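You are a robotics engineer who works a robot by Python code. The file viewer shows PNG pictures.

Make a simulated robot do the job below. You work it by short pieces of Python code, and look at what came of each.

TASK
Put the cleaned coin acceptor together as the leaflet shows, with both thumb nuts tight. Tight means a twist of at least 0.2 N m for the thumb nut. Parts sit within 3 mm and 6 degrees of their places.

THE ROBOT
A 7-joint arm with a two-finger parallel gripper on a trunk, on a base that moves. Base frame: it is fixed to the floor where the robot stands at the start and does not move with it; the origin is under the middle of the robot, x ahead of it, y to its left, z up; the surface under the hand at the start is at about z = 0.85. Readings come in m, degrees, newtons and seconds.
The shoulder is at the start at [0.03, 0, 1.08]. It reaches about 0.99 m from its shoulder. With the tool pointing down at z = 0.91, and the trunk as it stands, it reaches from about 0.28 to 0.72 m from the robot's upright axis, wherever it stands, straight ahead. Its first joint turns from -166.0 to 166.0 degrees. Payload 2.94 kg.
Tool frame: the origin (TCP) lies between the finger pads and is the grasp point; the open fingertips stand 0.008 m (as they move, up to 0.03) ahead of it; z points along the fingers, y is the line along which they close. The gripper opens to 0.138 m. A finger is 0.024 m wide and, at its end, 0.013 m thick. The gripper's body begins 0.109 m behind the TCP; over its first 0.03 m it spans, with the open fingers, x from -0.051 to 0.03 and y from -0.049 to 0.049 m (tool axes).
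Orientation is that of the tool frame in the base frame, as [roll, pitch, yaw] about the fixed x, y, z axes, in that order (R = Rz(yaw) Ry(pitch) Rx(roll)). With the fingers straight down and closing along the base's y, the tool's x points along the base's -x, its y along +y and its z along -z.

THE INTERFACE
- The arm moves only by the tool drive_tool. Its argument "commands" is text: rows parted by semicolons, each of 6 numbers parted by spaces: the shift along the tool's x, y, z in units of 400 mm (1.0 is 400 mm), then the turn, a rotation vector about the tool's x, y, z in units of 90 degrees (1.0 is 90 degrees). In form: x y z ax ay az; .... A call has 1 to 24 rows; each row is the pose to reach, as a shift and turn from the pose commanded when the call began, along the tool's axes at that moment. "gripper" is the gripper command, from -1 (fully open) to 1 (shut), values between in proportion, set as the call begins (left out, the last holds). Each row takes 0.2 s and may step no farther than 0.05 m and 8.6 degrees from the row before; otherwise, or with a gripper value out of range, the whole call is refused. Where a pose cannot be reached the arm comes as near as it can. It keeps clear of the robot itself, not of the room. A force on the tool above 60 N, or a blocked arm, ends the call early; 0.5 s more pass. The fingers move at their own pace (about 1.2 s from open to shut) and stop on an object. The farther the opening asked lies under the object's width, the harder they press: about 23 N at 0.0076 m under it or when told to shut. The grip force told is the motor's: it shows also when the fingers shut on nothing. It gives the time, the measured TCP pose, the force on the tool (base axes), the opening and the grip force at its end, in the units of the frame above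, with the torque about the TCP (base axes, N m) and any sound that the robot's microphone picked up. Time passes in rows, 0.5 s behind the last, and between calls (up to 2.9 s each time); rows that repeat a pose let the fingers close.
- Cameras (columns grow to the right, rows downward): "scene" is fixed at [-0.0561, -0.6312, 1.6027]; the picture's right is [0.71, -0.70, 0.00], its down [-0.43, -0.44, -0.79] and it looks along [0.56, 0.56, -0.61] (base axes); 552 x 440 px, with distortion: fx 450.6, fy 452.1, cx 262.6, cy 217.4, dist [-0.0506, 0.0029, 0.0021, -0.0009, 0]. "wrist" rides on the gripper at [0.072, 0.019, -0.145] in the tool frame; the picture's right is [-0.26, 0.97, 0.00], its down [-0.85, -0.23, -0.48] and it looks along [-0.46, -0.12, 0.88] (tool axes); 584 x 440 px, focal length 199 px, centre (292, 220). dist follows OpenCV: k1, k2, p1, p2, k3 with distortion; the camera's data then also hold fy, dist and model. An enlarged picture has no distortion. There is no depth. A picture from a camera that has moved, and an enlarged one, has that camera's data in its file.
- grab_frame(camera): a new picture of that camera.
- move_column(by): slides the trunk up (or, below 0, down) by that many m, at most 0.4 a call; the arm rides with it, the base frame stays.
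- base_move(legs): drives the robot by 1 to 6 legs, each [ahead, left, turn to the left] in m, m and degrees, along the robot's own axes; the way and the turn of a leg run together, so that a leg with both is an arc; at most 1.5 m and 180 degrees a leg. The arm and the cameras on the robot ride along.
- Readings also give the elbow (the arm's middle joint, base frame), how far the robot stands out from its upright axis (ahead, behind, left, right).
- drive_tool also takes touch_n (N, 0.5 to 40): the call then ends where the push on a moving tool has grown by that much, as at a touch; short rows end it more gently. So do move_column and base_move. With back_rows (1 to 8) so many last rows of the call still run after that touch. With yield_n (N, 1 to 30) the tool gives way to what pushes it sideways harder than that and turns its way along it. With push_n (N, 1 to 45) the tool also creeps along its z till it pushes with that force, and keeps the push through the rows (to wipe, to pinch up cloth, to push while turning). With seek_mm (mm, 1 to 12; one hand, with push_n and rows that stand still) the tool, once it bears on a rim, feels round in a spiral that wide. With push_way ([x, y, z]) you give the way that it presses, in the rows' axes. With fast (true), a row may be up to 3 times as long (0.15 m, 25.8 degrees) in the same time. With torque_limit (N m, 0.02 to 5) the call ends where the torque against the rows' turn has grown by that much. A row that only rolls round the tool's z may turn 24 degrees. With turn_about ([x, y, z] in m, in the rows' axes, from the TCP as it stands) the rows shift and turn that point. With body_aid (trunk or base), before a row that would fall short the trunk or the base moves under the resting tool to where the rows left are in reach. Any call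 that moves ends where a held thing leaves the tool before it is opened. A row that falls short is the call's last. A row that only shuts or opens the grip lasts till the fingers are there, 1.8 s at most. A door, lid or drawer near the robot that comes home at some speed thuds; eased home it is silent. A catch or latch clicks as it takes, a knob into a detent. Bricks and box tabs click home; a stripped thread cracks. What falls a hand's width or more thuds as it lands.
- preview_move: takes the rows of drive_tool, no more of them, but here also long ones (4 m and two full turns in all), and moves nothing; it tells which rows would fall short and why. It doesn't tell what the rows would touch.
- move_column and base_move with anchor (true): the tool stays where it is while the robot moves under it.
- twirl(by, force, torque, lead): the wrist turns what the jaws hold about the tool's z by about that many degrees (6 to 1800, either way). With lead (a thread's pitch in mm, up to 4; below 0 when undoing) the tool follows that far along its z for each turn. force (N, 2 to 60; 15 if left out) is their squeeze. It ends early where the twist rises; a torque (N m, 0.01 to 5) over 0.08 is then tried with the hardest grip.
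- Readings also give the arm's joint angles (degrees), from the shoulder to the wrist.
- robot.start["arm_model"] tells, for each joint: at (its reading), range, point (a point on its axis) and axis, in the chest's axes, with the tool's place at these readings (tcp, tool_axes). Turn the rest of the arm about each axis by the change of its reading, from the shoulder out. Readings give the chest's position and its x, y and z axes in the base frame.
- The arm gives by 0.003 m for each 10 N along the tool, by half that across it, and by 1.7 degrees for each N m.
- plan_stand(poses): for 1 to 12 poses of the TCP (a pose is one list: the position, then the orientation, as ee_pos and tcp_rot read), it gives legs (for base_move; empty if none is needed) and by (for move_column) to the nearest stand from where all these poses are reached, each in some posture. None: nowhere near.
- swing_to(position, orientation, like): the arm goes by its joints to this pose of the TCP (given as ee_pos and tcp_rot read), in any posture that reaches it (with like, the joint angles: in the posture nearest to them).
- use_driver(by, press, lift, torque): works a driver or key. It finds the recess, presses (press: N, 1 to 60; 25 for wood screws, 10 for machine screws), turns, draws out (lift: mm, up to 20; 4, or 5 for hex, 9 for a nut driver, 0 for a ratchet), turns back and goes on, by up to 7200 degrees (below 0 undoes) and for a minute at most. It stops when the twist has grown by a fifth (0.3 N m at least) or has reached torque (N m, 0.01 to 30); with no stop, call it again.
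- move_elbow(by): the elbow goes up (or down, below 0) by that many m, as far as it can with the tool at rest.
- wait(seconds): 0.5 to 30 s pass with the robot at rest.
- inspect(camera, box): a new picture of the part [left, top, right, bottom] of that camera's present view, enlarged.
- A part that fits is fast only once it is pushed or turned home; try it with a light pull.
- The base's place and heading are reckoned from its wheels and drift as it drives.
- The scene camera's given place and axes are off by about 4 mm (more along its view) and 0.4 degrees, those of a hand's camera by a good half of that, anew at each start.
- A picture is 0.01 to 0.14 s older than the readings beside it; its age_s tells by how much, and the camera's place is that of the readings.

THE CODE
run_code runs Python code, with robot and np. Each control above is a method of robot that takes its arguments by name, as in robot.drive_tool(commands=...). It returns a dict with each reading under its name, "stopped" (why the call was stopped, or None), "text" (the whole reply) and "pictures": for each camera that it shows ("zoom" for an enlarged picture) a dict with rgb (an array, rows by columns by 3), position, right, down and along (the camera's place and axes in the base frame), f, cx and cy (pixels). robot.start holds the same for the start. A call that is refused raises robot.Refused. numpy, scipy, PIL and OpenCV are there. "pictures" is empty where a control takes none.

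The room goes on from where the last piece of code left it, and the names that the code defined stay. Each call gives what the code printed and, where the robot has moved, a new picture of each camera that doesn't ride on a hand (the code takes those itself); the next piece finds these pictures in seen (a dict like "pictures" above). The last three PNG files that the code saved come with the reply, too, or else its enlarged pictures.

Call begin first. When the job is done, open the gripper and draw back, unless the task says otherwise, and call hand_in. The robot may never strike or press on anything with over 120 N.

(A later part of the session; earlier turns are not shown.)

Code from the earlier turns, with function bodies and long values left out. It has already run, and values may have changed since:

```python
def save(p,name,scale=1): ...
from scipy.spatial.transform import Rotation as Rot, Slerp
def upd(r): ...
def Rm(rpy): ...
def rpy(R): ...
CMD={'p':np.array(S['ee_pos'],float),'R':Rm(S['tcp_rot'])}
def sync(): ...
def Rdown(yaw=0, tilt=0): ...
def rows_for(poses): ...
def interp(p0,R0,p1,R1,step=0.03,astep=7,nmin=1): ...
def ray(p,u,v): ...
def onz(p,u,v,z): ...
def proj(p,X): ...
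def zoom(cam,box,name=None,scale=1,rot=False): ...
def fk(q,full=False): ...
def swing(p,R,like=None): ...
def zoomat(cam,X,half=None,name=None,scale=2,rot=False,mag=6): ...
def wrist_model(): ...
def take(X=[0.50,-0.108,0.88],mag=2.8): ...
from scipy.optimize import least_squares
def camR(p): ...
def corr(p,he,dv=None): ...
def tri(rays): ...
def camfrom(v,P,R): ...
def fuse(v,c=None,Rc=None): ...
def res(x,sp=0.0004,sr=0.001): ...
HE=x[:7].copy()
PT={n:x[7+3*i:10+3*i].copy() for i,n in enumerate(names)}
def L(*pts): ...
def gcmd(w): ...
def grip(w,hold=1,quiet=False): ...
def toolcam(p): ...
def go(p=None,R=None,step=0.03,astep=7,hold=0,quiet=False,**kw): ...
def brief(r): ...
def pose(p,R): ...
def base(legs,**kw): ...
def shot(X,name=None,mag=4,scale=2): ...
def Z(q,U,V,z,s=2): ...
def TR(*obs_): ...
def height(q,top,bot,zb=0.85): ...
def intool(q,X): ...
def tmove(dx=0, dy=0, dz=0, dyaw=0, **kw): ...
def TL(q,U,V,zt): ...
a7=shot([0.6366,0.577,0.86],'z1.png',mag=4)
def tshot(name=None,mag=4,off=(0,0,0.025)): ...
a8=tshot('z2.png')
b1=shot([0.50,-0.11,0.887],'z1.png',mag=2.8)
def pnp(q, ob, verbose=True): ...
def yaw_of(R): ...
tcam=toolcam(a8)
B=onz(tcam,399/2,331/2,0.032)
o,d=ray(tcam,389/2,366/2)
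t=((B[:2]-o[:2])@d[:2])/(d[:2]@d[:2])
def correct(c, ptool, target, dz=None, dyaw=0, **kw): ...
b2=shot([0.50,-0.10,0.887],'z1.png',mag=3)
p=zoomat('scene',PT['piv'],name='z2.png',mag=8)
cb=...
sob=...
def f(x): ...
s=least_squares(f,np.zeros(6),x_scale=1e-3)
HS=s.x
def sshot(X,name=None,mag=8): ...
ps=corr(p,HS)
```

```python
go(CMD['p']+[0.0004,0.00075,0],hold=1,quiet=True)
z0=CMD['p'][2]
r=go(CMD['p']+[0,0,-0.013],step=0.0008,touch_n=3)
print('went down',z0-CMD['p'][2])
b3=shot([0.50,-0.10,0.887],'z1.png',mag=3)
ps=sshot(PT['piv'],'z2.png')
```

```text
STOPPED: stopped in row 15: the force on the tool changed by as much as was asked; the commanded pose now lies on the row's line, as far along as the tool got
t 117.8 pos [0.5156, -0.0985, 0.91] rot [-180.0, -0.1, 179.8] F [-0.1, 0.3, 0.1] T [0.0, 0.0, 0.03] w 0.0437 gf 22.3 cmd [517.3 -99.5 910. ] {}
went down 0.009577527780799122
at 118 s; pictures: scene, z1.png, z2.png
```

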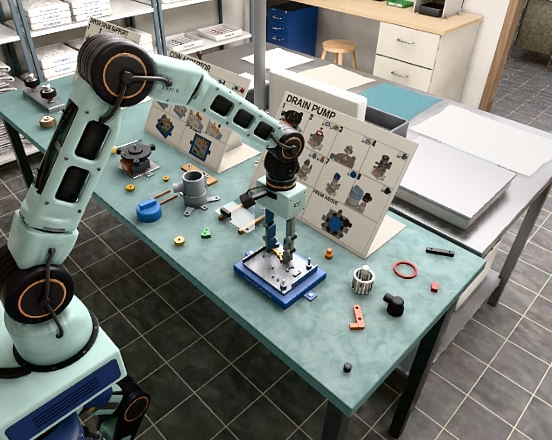

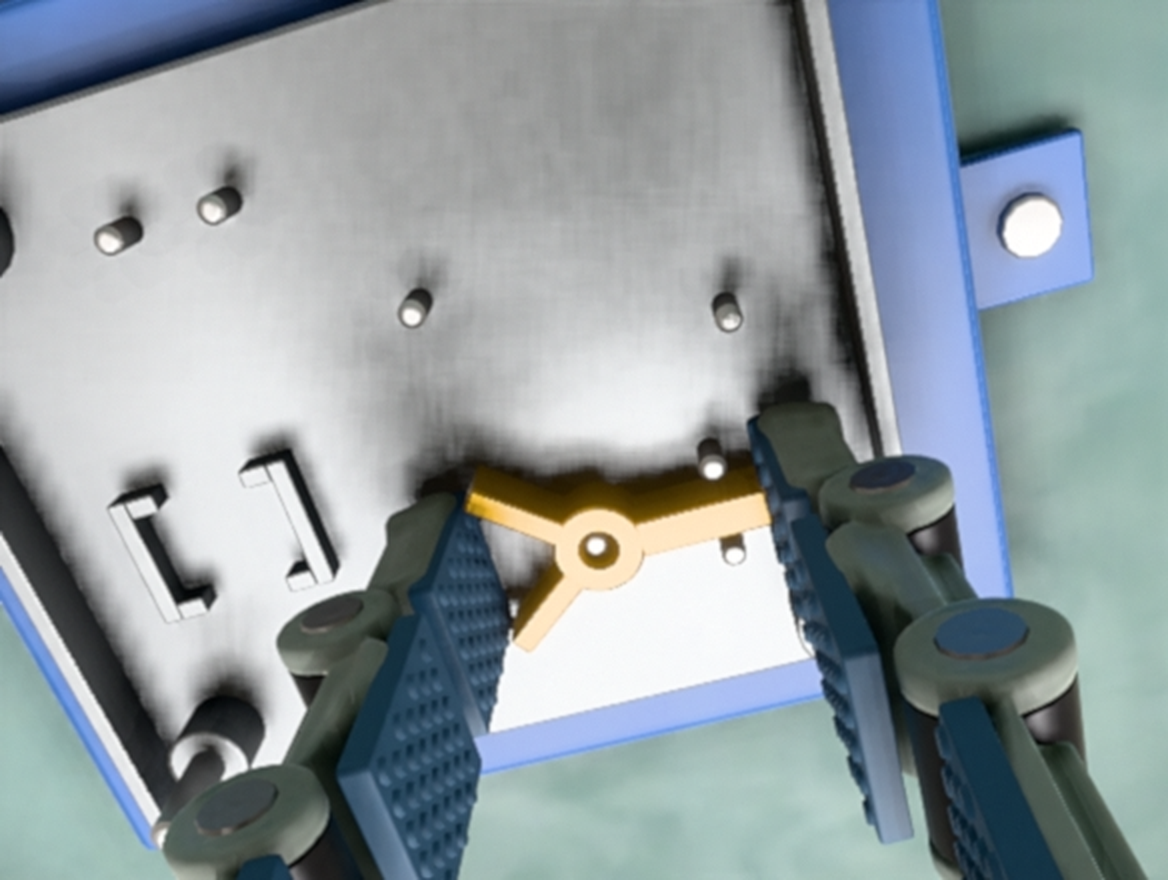

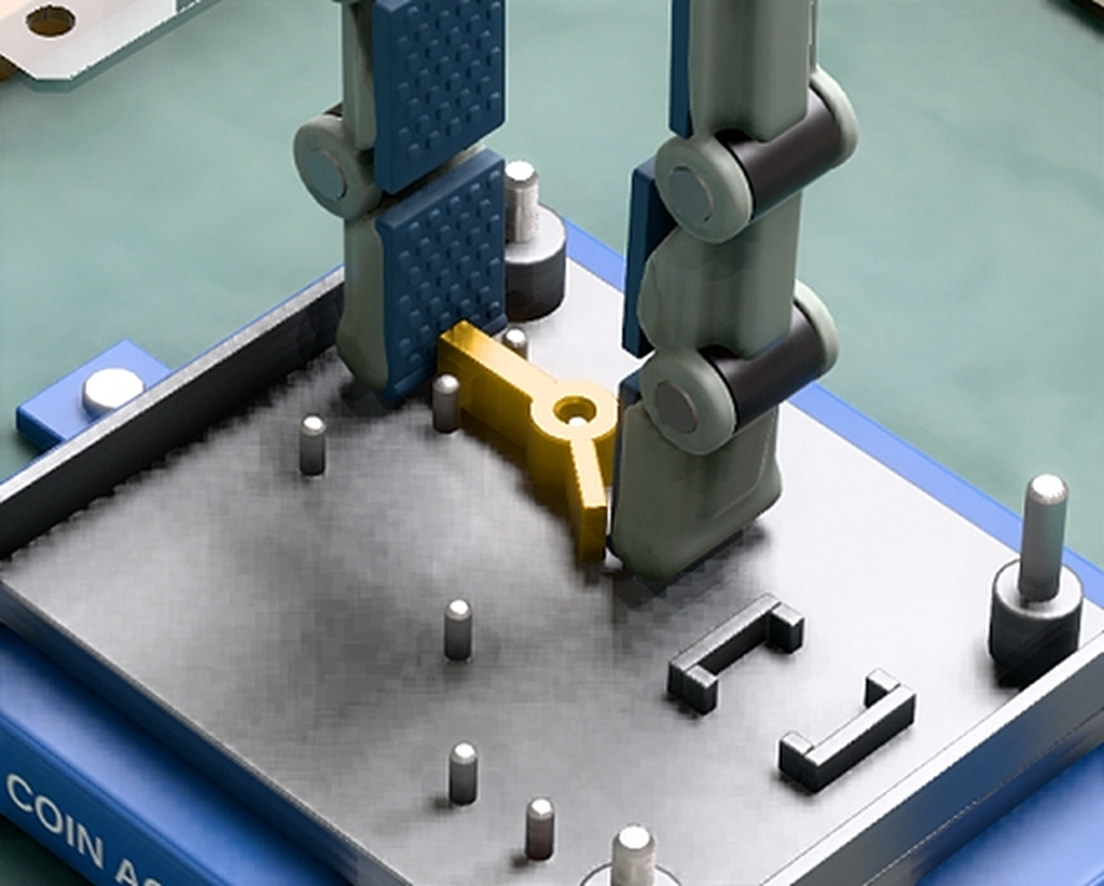

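```python
grip(0.0485,hold=2)
go(CMD['p']+[0,0,0.02],step=0.004,quiet=True)
go(CMD['p']+[-0.01,0,0.04],step=0.015,hold=2)
b4=shot([0.50,-0.11,0.887],'z1.png',mag=3)
go([0.45,-0.2,1.08],quiet=True)
r=go([0.42,-0.35,1.12],Rdown(-30,10),gripper=-1)
r=robot.grab_frame(camera='wrist'); w=r['pictures']['wrist']; save(w,'w.png',2)
```

```text
t 118.5 pos [0.5156, -0.0985, 0.91] rot [-180.0, -0.1, 179.8] F [-0.4, 0.7, -0.2] T [0.02, 0.0, -0.01] w 0.0488 gf 0.0 cmd [517.3 -99.5 910. ] {}
t 121.3 pos [0.5065, -0.1, 0.9707] rot [-180.0, -0.1, 179.8] F [-1.4, -1.2, 0.8] T [0.04, 0.0, 0.01] w 0.0488 gf 0.0 cmd [507.3 -99.5 970. ] {}
t 124.7 pos [0.4191, -0.3484, 1.1212] rot [179.8, -9.9, 149.8] F [0.0, 0.2, 0.4] T [-0.05, -0.06, -0.02] w 0.138 gf 0.1 cmd [ 420. -350. 1120.] {}
at 125 s; pictures: scene, z1.png, w.png
```

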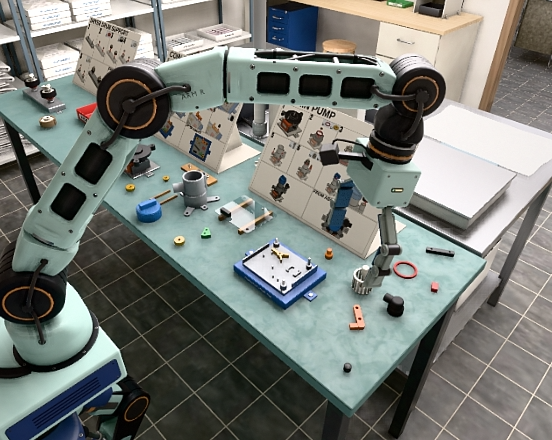

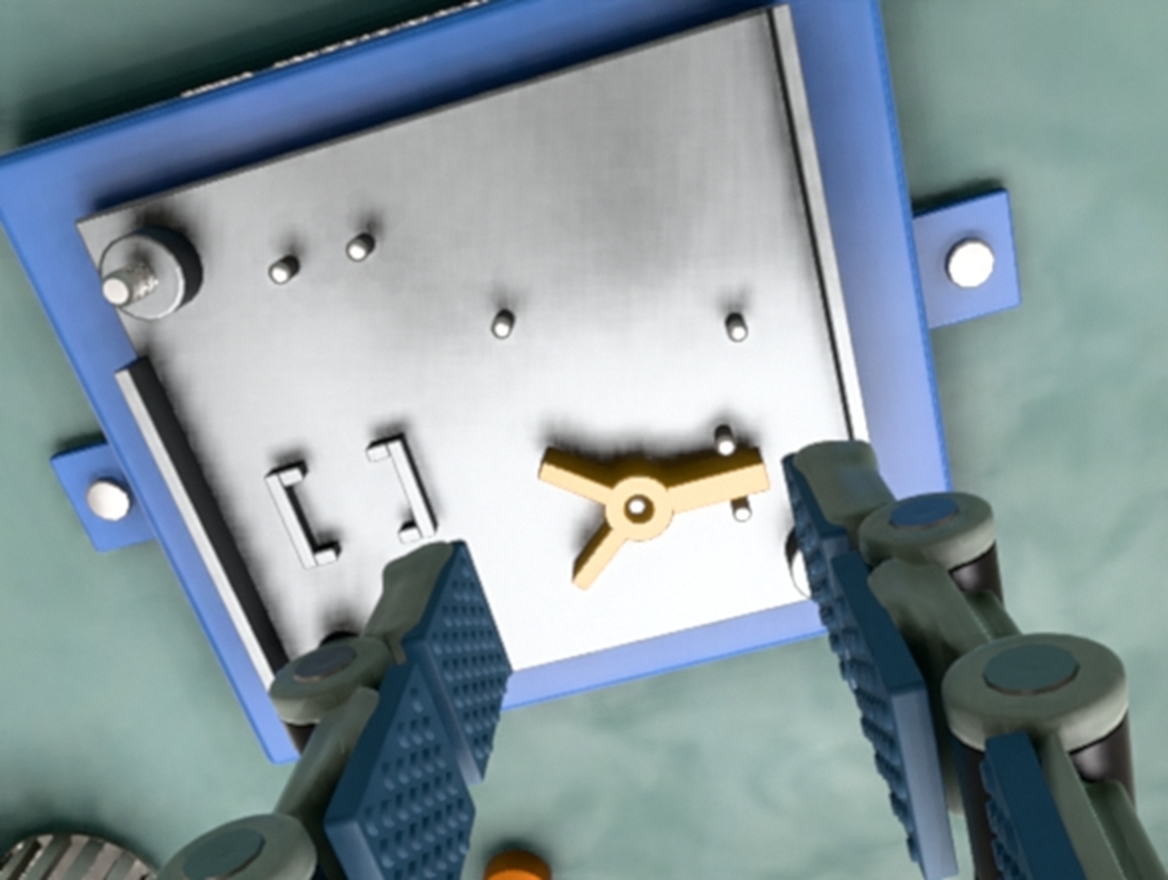

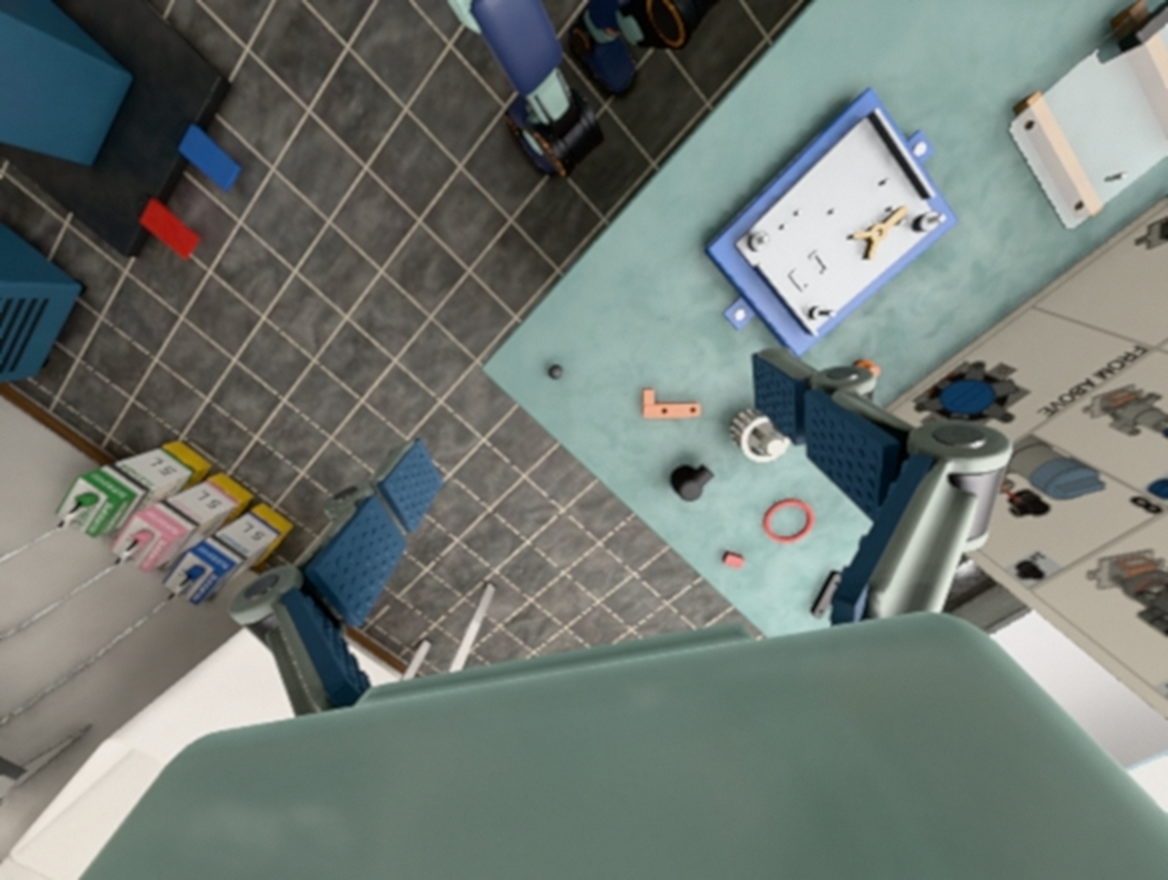

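```python
for n,uv in dict(pedal_b=(240,172),pedal_r=(198,240),plinth=(228,83),bluebox=(82,290),can1=(210,462),can2=(250,490),can3=(293,522),leg1=(490,585),leg2=(425,643),skirt=(0,385),skirt2=(400,675)).items(): print(n,Z(w,*uv,0.0).round(2))
print('corner',Z(w,484,368,0.85).round(3))
r=go([0.35,-0.48,1.15],Rdown(-70,-15))
r=robot.grab_frame(camera='wrist'); w=r['pictures']['wrist']; save(w,'w.png',2)
```

```text
pedal_b [-0.6  -0.79  0.  ]
pedal_r [-0.61 -1.04  0.  ]
plinth [-0.73 -0.62  0.  ]
bluebox [-0.81 -1.44  0.  ]
can1 [-0.23 -1.68  0.  ]
can2 [-0.07 -1.67  0.  ]
can3 [ 0.12 -1.67  0.  ]
leg1 [ 0.82 -1.34  0.  ]
leg2 [ 0.82 -1.77  0.  ]
skirt [-0.9  -1.96  0.  ]
skirt2 [ 0.86 -1.99  0.  ]
corner [ 0.345 -0.446  0.85 ]
t 126.6 pos [0.3496, -0.48, 1.1503] rot [-180.0, 14.9, 109.9] F [0.5, -0.3, 1.4] T [0.04, 0.0, -0.03] w 0.138 gf 0.1 cmd [ 350. -480. 1150.] {}
at 127 s; pictures: scene, w.png
```

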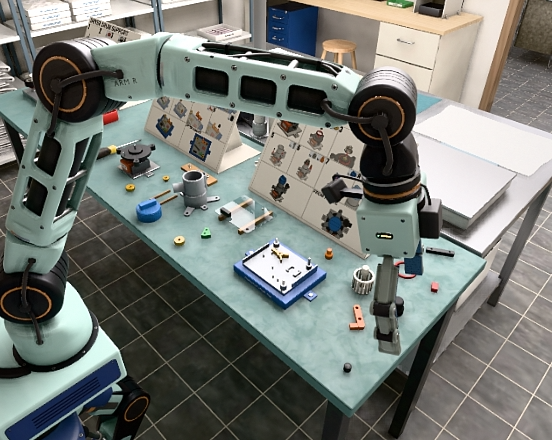

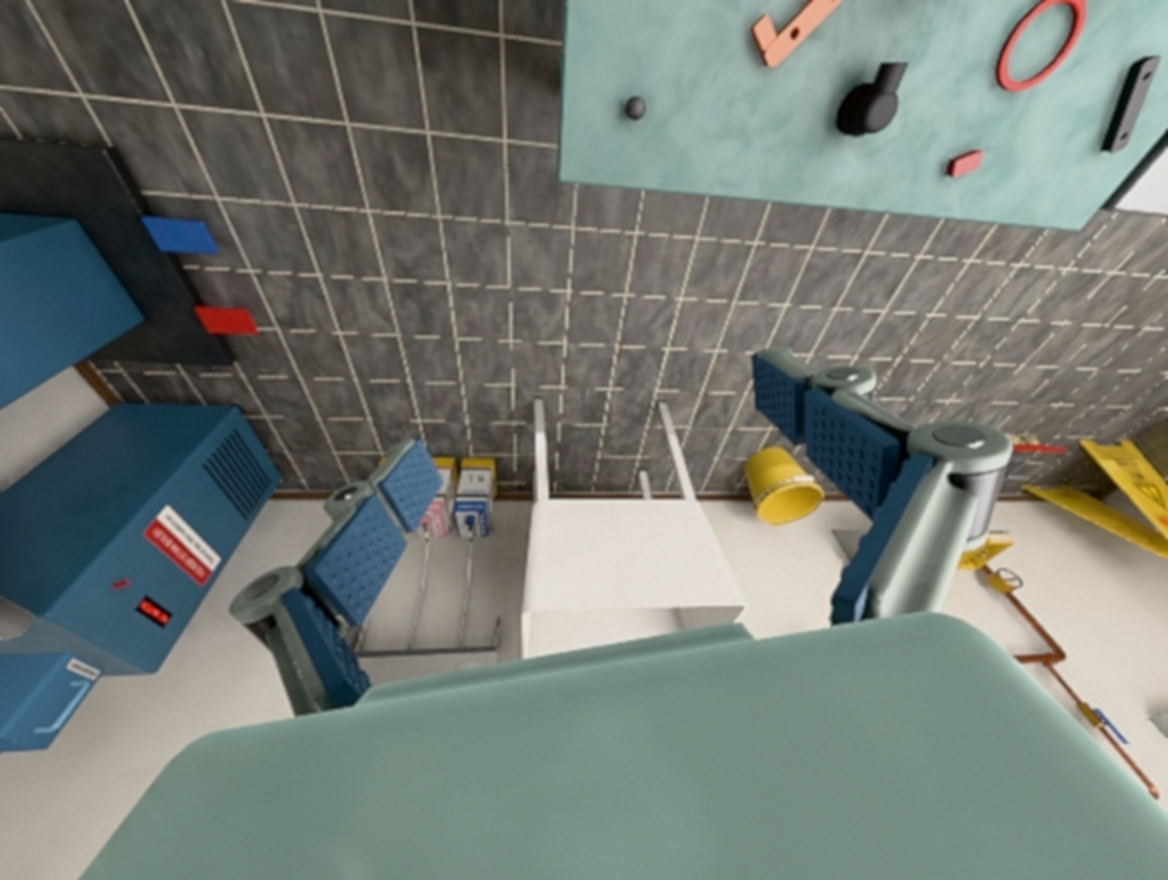

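```python
for n,uv,z in [('legL',(539,399),0),('legR',(662,404),0),('tubtopL',(524,609),0.85),('tubtopR',(745,606),0.85),('tubbotL',(534,502),0.5),('corner',(560,180),0.85),('corner2',(1079,229),0.85),('rail1',(1147,60),0.86),('rail2',(1113,149),0.86),('red',(965,163),0.86)]: print(n,Z(w,*uv,z).round(3))
go([0.42,-0.2,1.15],Rdown(-20),quiet=True)
go([0.38,0.0,1.15],Rdown(0),quiet=True)
r=base([[0,-0.84,0]])
r=robot.grab_frame(camera='wrist'); w=r['pictures']['wrist']; save(w,'w.png',2)
```

```text
legL [ 0.325 -1.331  0.   ]
legR [ 0.827 -1.336  0.   ]
tubtopL [ 0.302 -1.307  0.85 ]
tubtopR [ 0.856 -1.323  0.85 ]
tubbotL [ 0.317 -1.348  0.5  ]
corner [ 0.344 -0.444  0.85 ]
corner2 [ 0.892 -0.445  0.85 ]
rail1 [ 0.812 -0.323  0.86 ]
rail2 [ 0.845 -0.379  0.86 ]
red [ 0.71 -0.4   0.86]
t 139.2 pos [0.3727, -0.8379, 1.1507] rot [-179.9, -0.1, 179.8] F [-0.4, 0.2, -0.4] T [0.01, 0.0, 0.0] w 0.138 gf 0.1 cmd [ 372.7 -837.9 1150.7] {}
[-0.014, -0.8482, -0.9] None
at 139 s; pictures: scene, w.png
```

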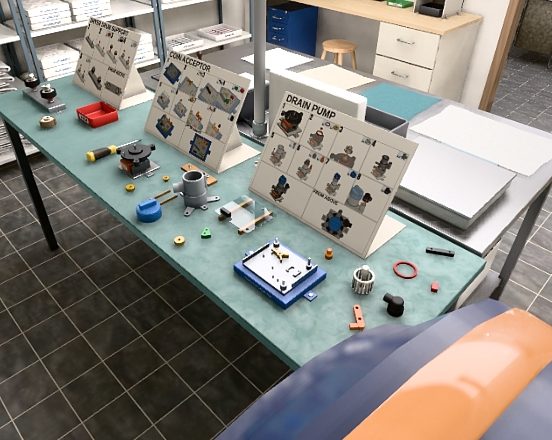

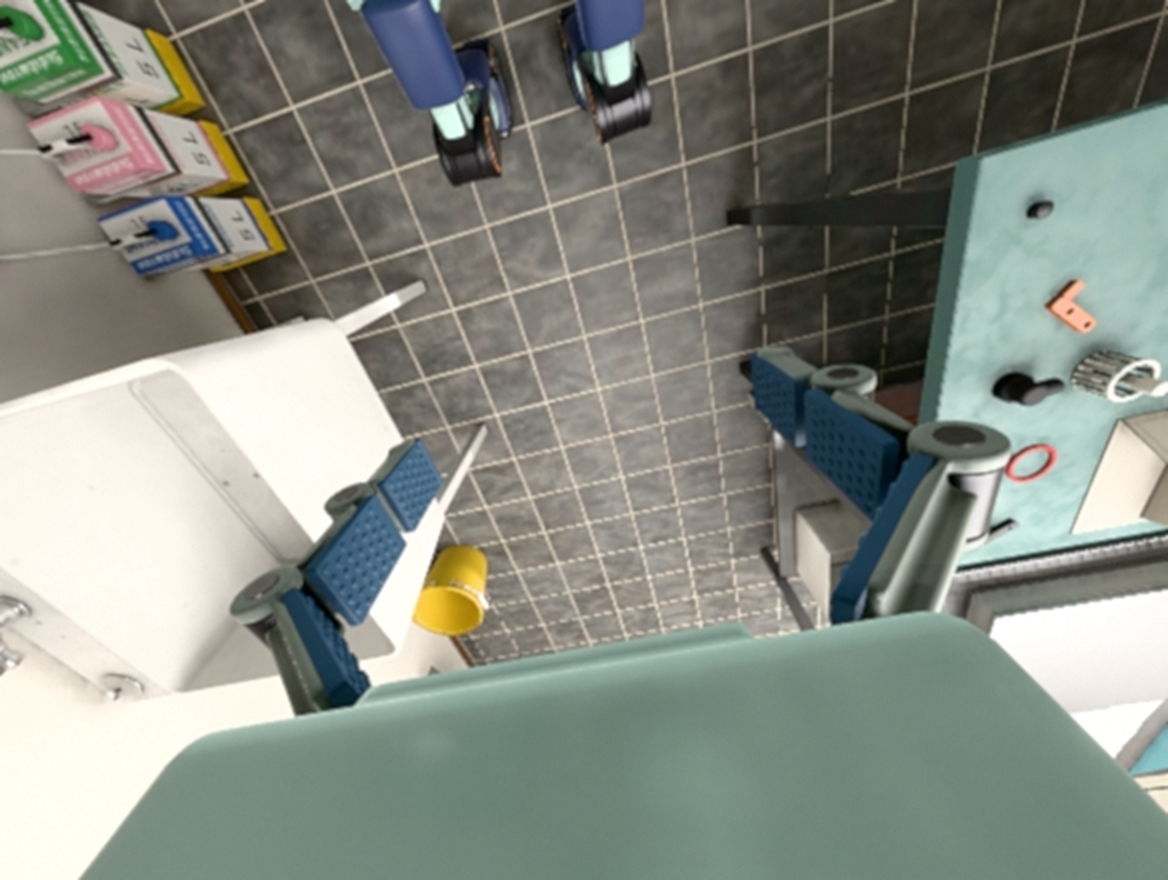

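```python
r=base([[0.50,0,0],[0,0,50]])
r=go([0.80,-0.40,1.03],Rdown(35),hold=3); print(r['joint angles'])
c1=shot([0.828,-0.351,0.858],'z1.png',mag=4)
r=robot.grab_frame(camera='wrist'); w=r['pictures']['wrist']; save(w,'w.png',2)
```

```text
t 144.3 pos [0.7258, -0.5493, 1.1504] rot [-179.7, -0.1, -129.2] F [0.4, 0.4, 0.4] T [0.01, -0.04, -0.03] w 0.138 gf 0.0 cmd [ 725.8 -549.3 1150.4] {}
[0.4934, -0.852, 50.2] None
t 146.4 pos [0.8012, -0.3988, 1.0297] rot [-180.0, 0.0, -144.9] F [0.0, -0.1, 0.3] T [0.0, -0.03, 0.01] w 0.138 gf 0.1 cmd [ 800. -400. 1030.] {}
[-21.8, 25.7, -21.9, 86.3, 9.8, 69.9, 13.5]
at 146 s; pictures: scene, z1.png, w.png
```

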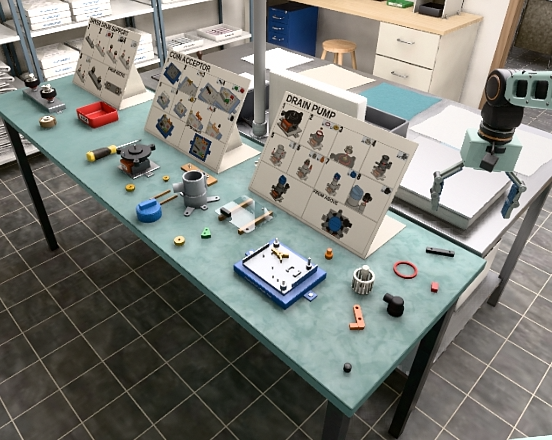

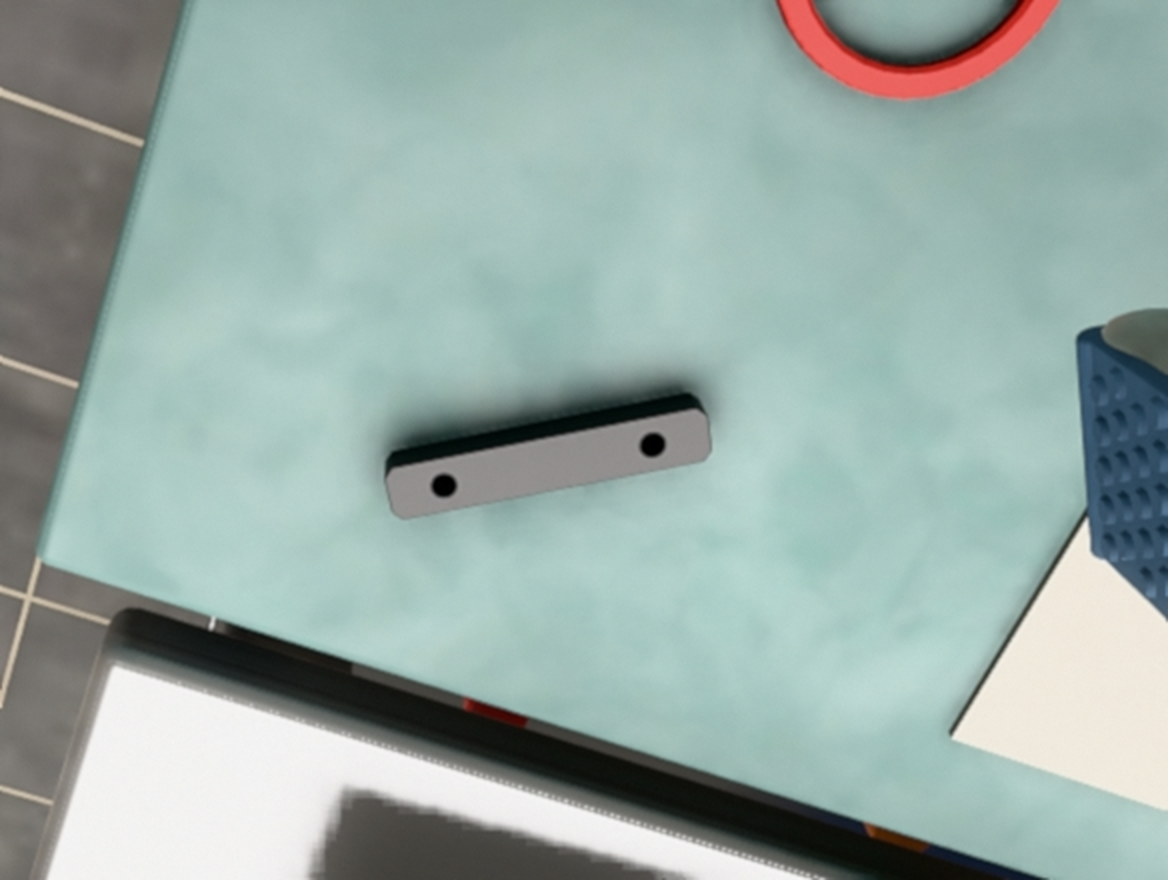

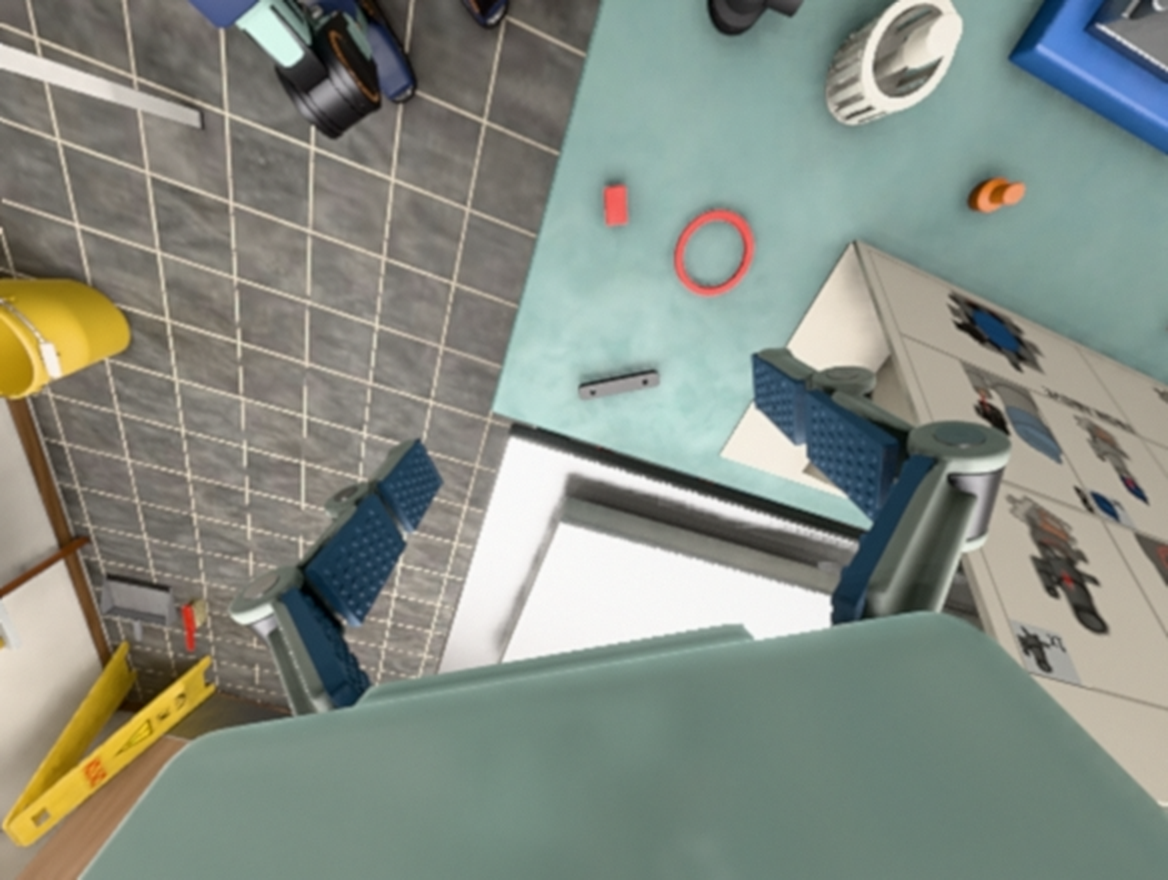

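```python
h1=Z(c1,444,486,0.861);h2=Z(c1,652,445,0.861); d=h2-h1; c=(h1+h2)/2
yawc=np.degrees(np.arctan2(d[1],d[0])); print(h1,h2,np.linalg.norm(d),yawc)
grip(0.03,quiet=True)
go([c[0],c[1],0.99],Rdown(yawc),step=0.015,quiet=True)
r=go([c[0],c[1],0.905],step=0.01,hold=3); print(r['joint angles'])
c2=shot(c,'z1.png',mag=3.5)
```

```text
[ 0.84569212 -0.37482939  0.861     ] [ 0.82244395 -0.33750223  0.861     ] 0.043974925871018394 121.91555413640079
t 153.3 pos [0.8361, -0.3568, 0.9055] rot [180.0, 0.0, -58.1] F [-0.8, -0.2, 0.7] T [0.0, 0.0, 0.01] w 0.0301 gf 0.1 cmd [ 834.1 -356.2  905. ] {}
[-6.8, 40.2, -2.0, 81.5, 1.5, 58.3, -67.2]
at 153 s; pictures: scene, z1.png
```

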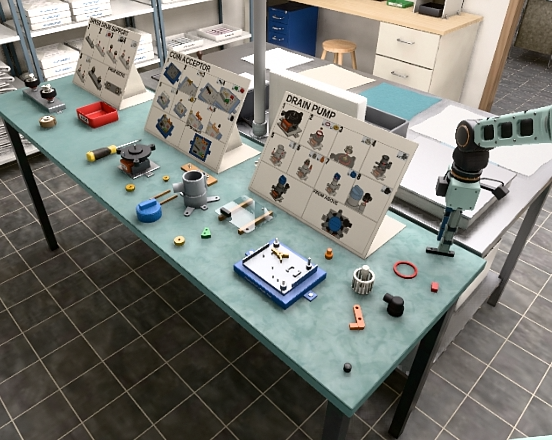

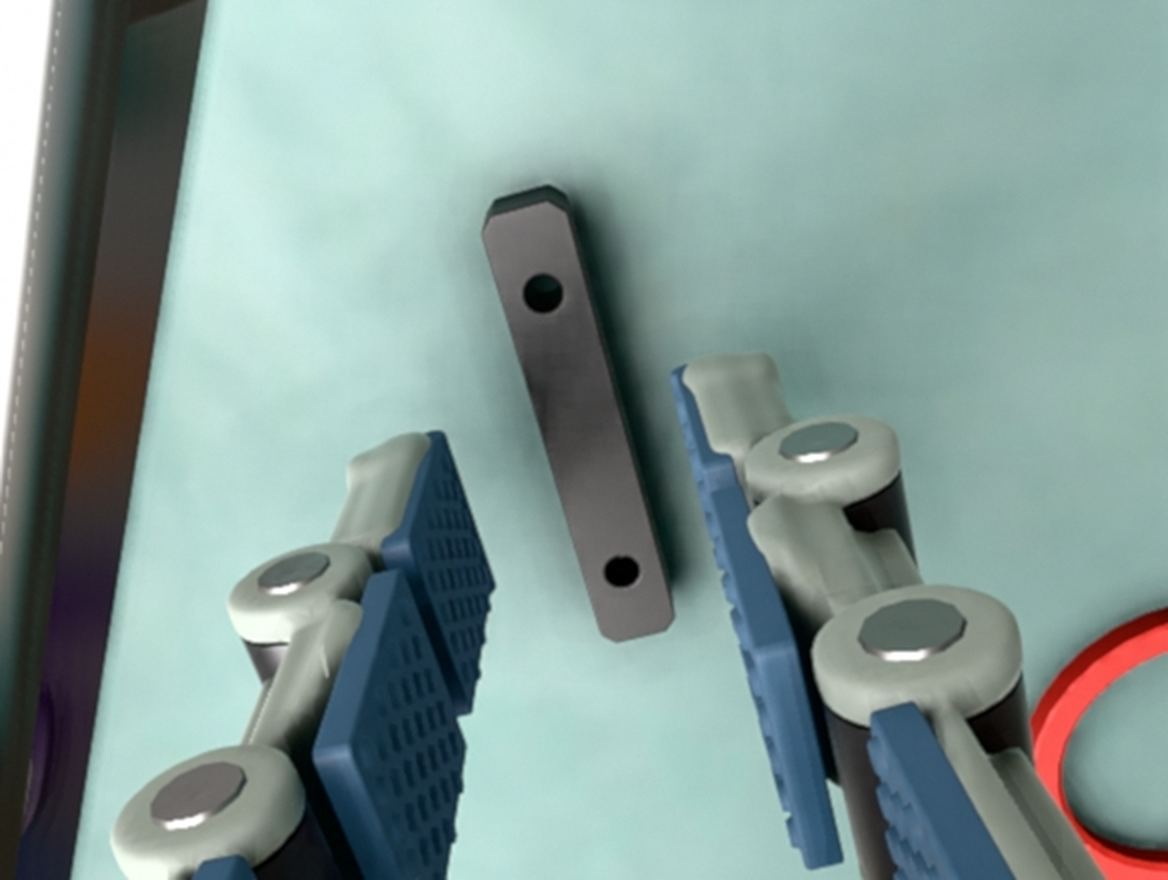

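```python
zt=c2['P'][2]-0.861
A=TL(c2,543,293,zt);B=TL(c2,621,571,zt); print(A,B,np.linalg.norm(A-B))
m=(A+B)/2; ang=np.degrees(np.arctan2((A-B)[1],(A-B)[0])); print(m,ang)
print('width',TL(c2,483,234,zt),TL(c2,568,210,zt),'hole',TL(c2,523,294,zt),TL(c2,563,291,zt))
print(TR((c1,444,486),(c2,543,293)),TR((c1,652,445),(c2,621,571)))
tmove(m[0]/1000,m[1]/1000+0.0004,0,dyaw=-ang,quiet=True)
r=go([CMD['p'][0],CMD['p'][1],0.8812],step=0.003,hold=3,touch_n=3)
c3=tshot('z1.png',mag=3.2)
```

```text
[21.5  0.3 44.2] [-22.5   0.2  44.2] 44.000113636216895
[-0.5   0.25 44.2 ] 0.1302174565082498
width [31.3 -5.3 44.2] [31.4  6.5 44.2] hole [22.1 -2.4 44.2] [21.   3.  44.2]
(array([ 845.9, -374.7,  860.5]), array([0.11, 0.11])) (array([ 822.7, -337.2,  860.5]), array([0.16, 0.16]))
t 156.3 pos [0.8349, -0.356, 0.8814] rot [180.0, 0.0, -58.1] F [-0.5, -0.4, 0.0] T [-0.01, -0.01, 0.01] w 0.0301 gf 0.0 cmd [ 833.3 -356.1  881.2] {}
at 156 s; pictures: scene, z1.png
```

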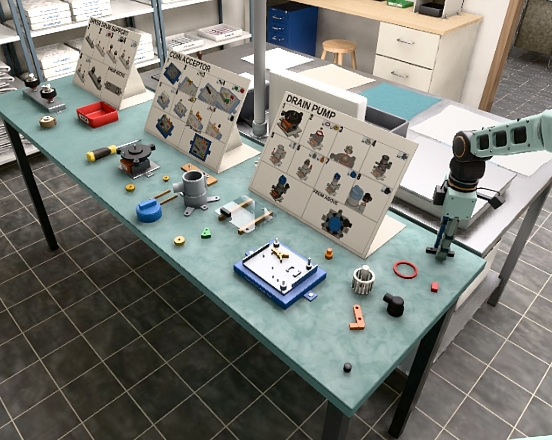

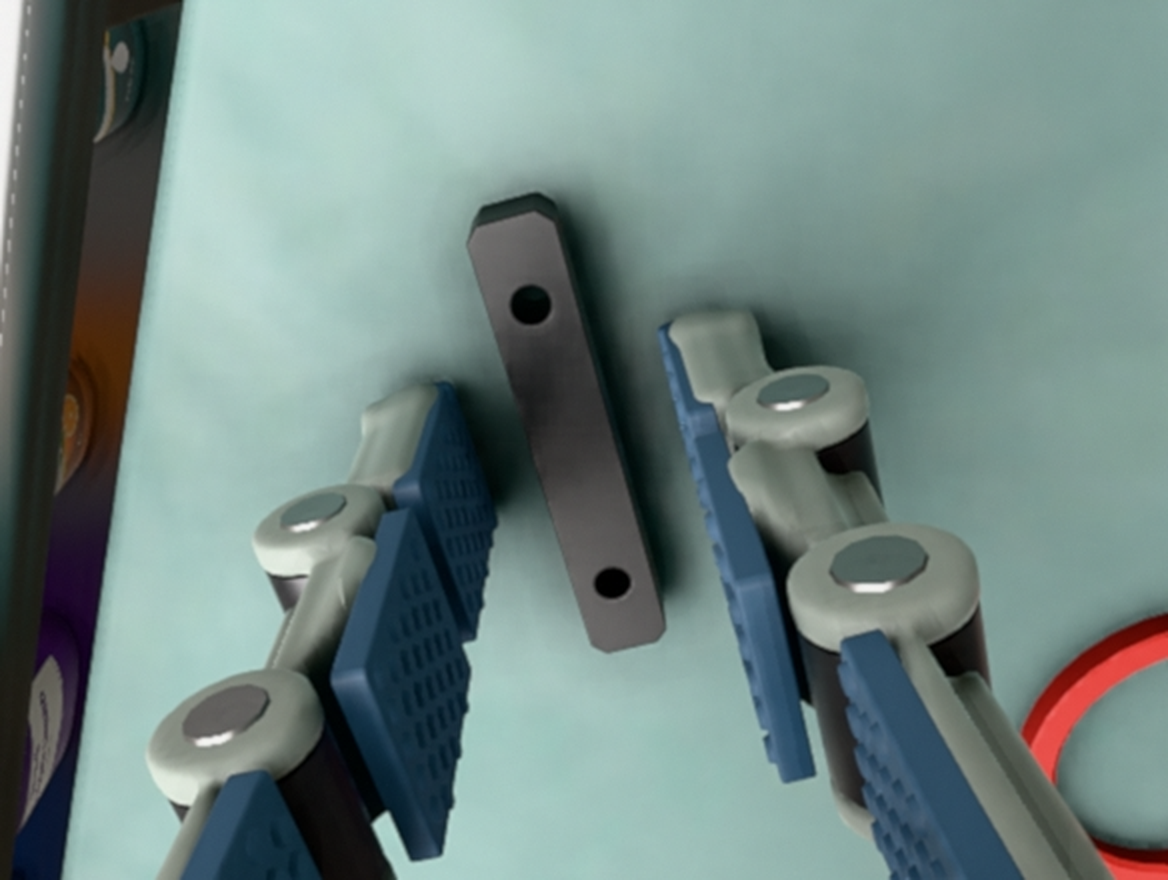

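```python
r=grip(0.004,hold=2)
c4=tshot('z1.png',mag=3.2)
r=go(CMD['p']+[0,0,0.05],step=0.01,hold=2)
c5=tshot('z2.png',mag=3.2)
print(c4['P'])
```

```text
t 157.3 pos [0.8349, -0.356, 0.8814] rot [180.0, 0.0, -58.1] F [0.3, 0.8, 0.7] T [0.03, 0.01, 0.02] w 0.0119 gf 17.2 cmd [ 833.3 -356.1  881.2] {}
t 159.1 pos [0.8323, -0.3569, 0.9312] rot [180.0, 0.0, -58.1] F [-0.9, 0.5, 0.1] T [0.02, -0.01, 0.04] w 0.0119 gf 17.8 cmd [ 833.3 -356.1  931.2] {}
[ 0.83410092 -0.35589326  0.88096962]
at 159 s; pictures: scene, z1.png, z2.png
```

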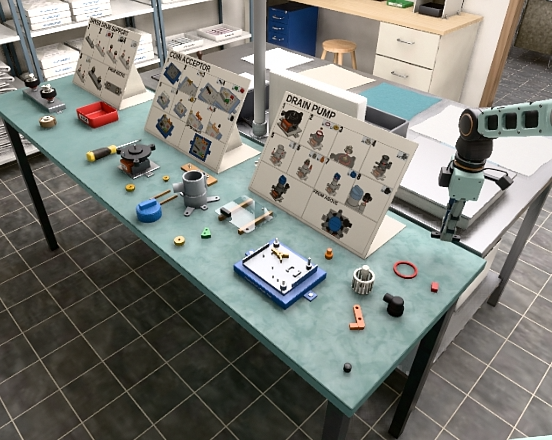

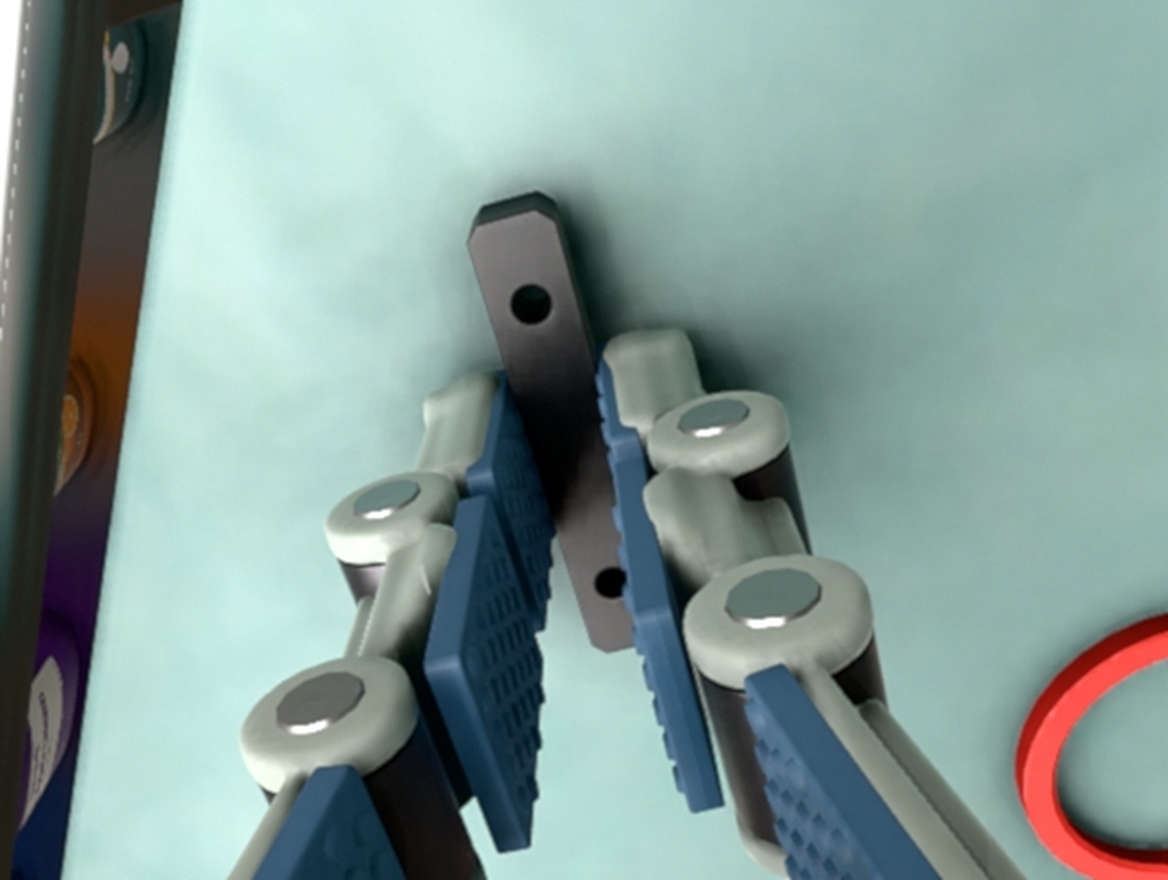

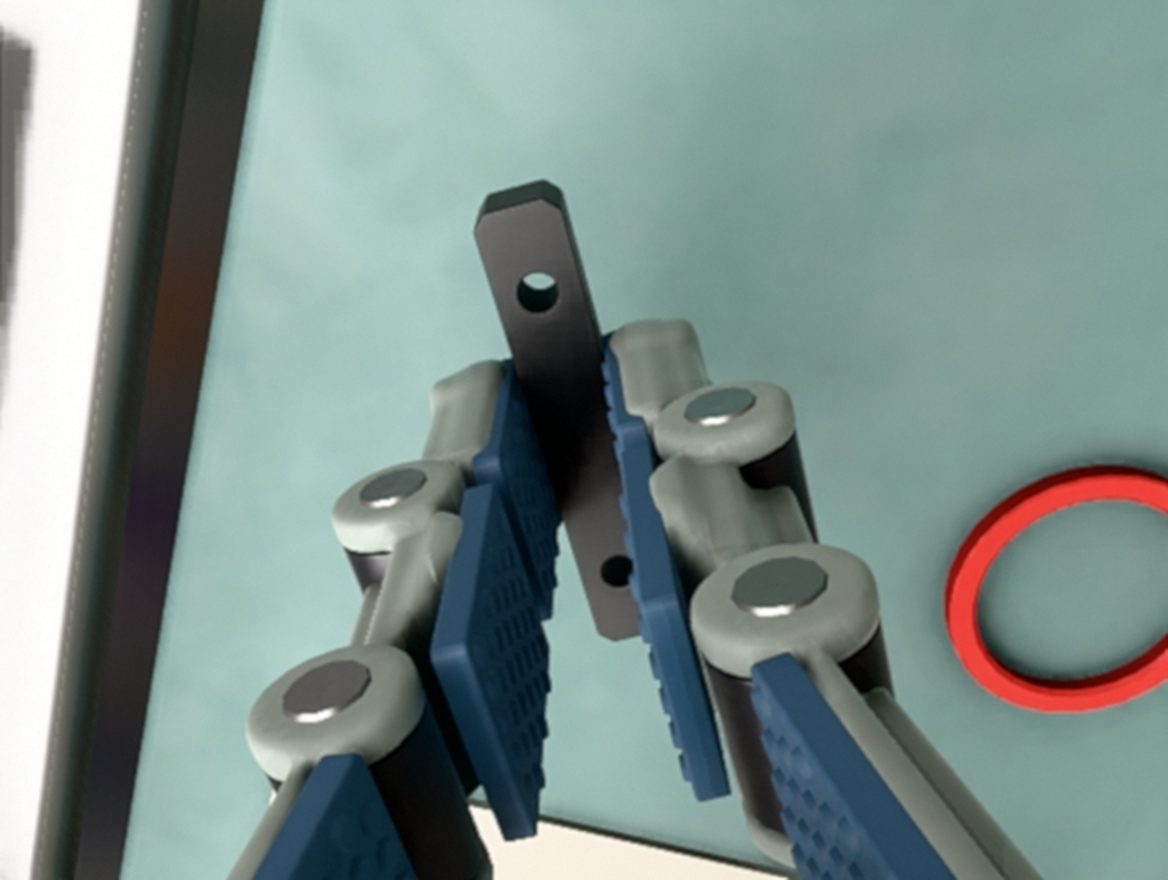

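```python
RA=TL(c5,538,292,0.0203); RB=TL(c5,619,570,0.0203); print(RA,RB,np.linalg.norm(RA-RB))
go(CMD['p']+[0,0,0.15],step=0.02,quiet=True)
go([0.4934+0.40*np.cos(np.radians(50)),-0.852+0.40*np.sin(np.radians(50)),1.1],Rdown(110),step=0.02,quiet=True)
r=base([[0,0,-50.2],[-0.50,0,0]])
x_,y_,h_=r['robot x, y, heading']
r=base([[-x_,-y_-0.02,-h_]])
```

```text
[22.  -0.5 20.3] [-22.1  -0.5  20.3] 44.1
t 169.8 pos [0.3859, -0.8512, 1.1007] rot [-179.8, 0.1, -121.3] F [0.1, -0.4, 0.5] T [-0.03, 0.0, 0.0] w 0.0119 gf 17.4 cmd [ 385.9 -851.2 1100.7] {}
[-0.0136, -0.8445, -0.5] None
t 177.3 pos [0.4105, -0.0434, 1.0994] rot [-180.0, 0.2, -120.9] F [-0.6, 0.8, 0.0] T [0.01, 0.03, 0.02] w 0.0119 gf 17.5 cmd [ 410.5  -43.4 1099.4] {}
[0.0098, -0.0375, -0.7] None
at 177 s; pictures: scene
```

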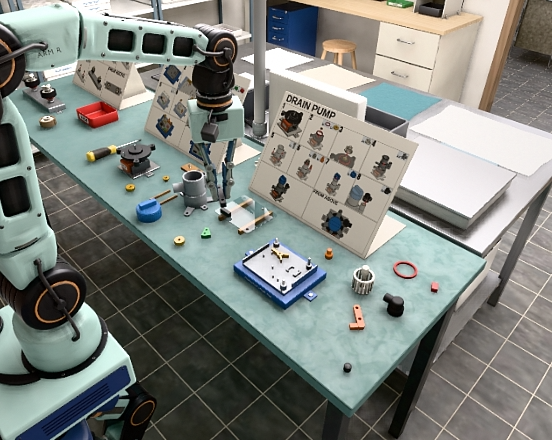

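```python
d=PT['r2']-PT['r1']; yawr=np.degrees(np.arctan2(-d[1],-d[0])); mid=(PT['r1']+PT['r2'])/2; print(yawr,np.linalg.norm(d))
go([mid[0],mid[1],1.02],Rdown(yawr),step=0.02,quiet=True)
r=go([mid[0],mid[1],0.955],step=0.015,hold=3); print(r['joint angles'])
d1=shot([0.49,-0.12,0.887],'z1.png',mag=2.6)
```

```text
74.03328830334118 0.043949071021448946
t 181.7 pos [0.487, -0.094, 0.9559] rot [-179.7, 0.0, -106.2] F [0.6, -0.4, -0.7] T [-0.02, 0.01, -0.03] w 0.0119 gf 17.4 cmd [484.8 -94.3 955. ] {}
[0.9, 18.7, -6.8, 108.2, 2.6, 53.0, -83.4]
at 182 s; pictures: scene, z1.png
```

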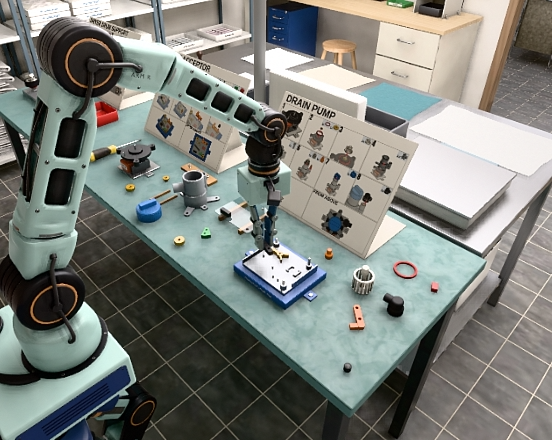

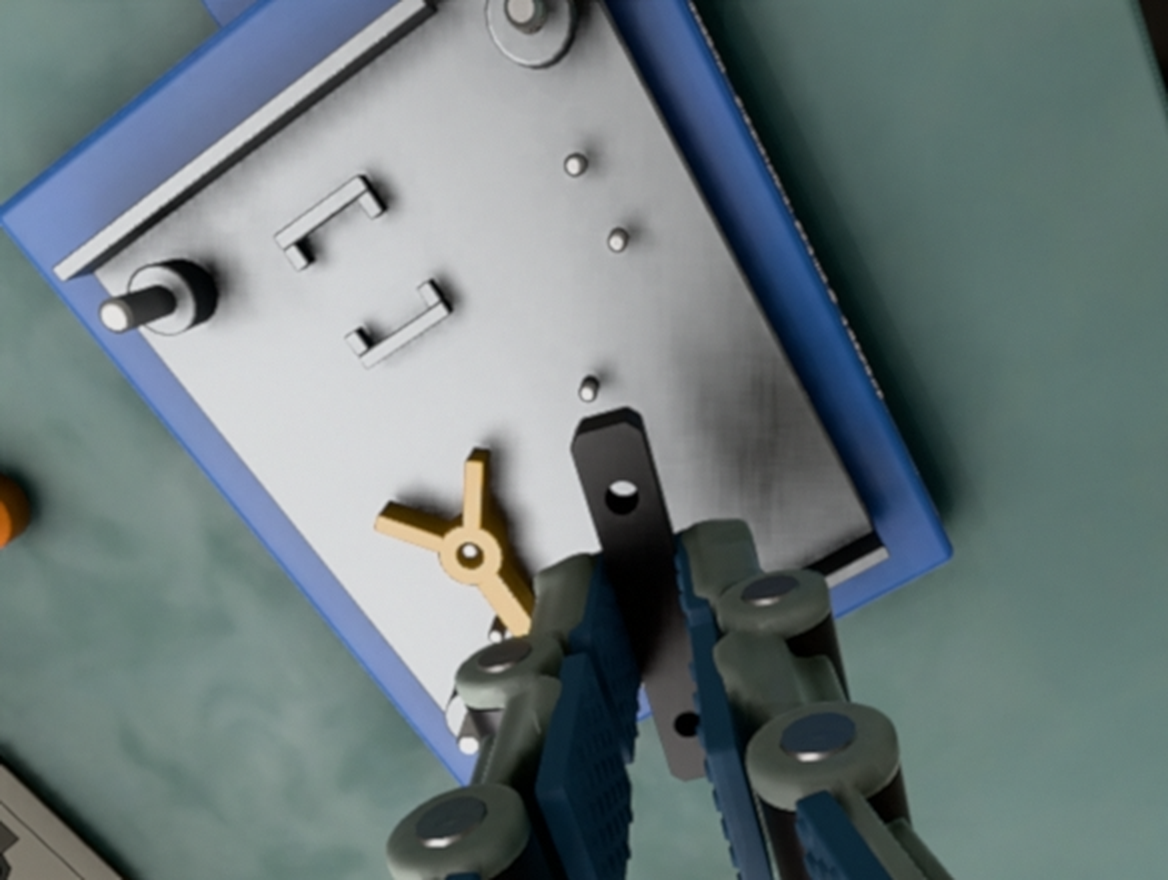

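```python
cb=pnp(d1,dict(sB=(523,11),g2=(575,166),g1=(618,242),r2=(587,394),piv=(469,551),post=(114,316),sA=(469,745),kRf=(274,238),kRn=(361,176),kLf=(366,368),kLn=(451,311)))
print(cb['P'],yaw_of(cb['Rt']),TL(d1,622,497,0.0203),TL(d1,688,724,0.0203))
r=correct(cb,[0,-0.0005,0.0312],mid+[0,0,0.0025],dyaw=yawr-yaw_of(cb['Rt']),step=0.006,hold=3)
d2=shot([0.485,-0.125,0.887],'z1.png',mag=2.6)
ps=sshot(mid,'z2.png')
```

```text
pnp shift mm/mrad [-5.8   9.86  0.46  0.79  0.54  7.34] px rms 1.24 worst sB 2.8
[ 0.48007554 -0.08475422  0.95595224] 74.3393599664334 [22.1 -0.5 20.3] [-22.3  -0.6  20.3]
shift [  4.18  -9.4  -35.73]
t 183.8 pos [0.4934, -0.1042, 0.9203] rot [-179.7, 0.0, -106.2] F [-0.8, -0.2, -0.8] T [0.01, 0.03, 0.01] w 0.0119 gf 17.6 cmd [ 489.  -103.7  919.3] {}
at 184 s; pictures: scene, z1.png, z2.png
```

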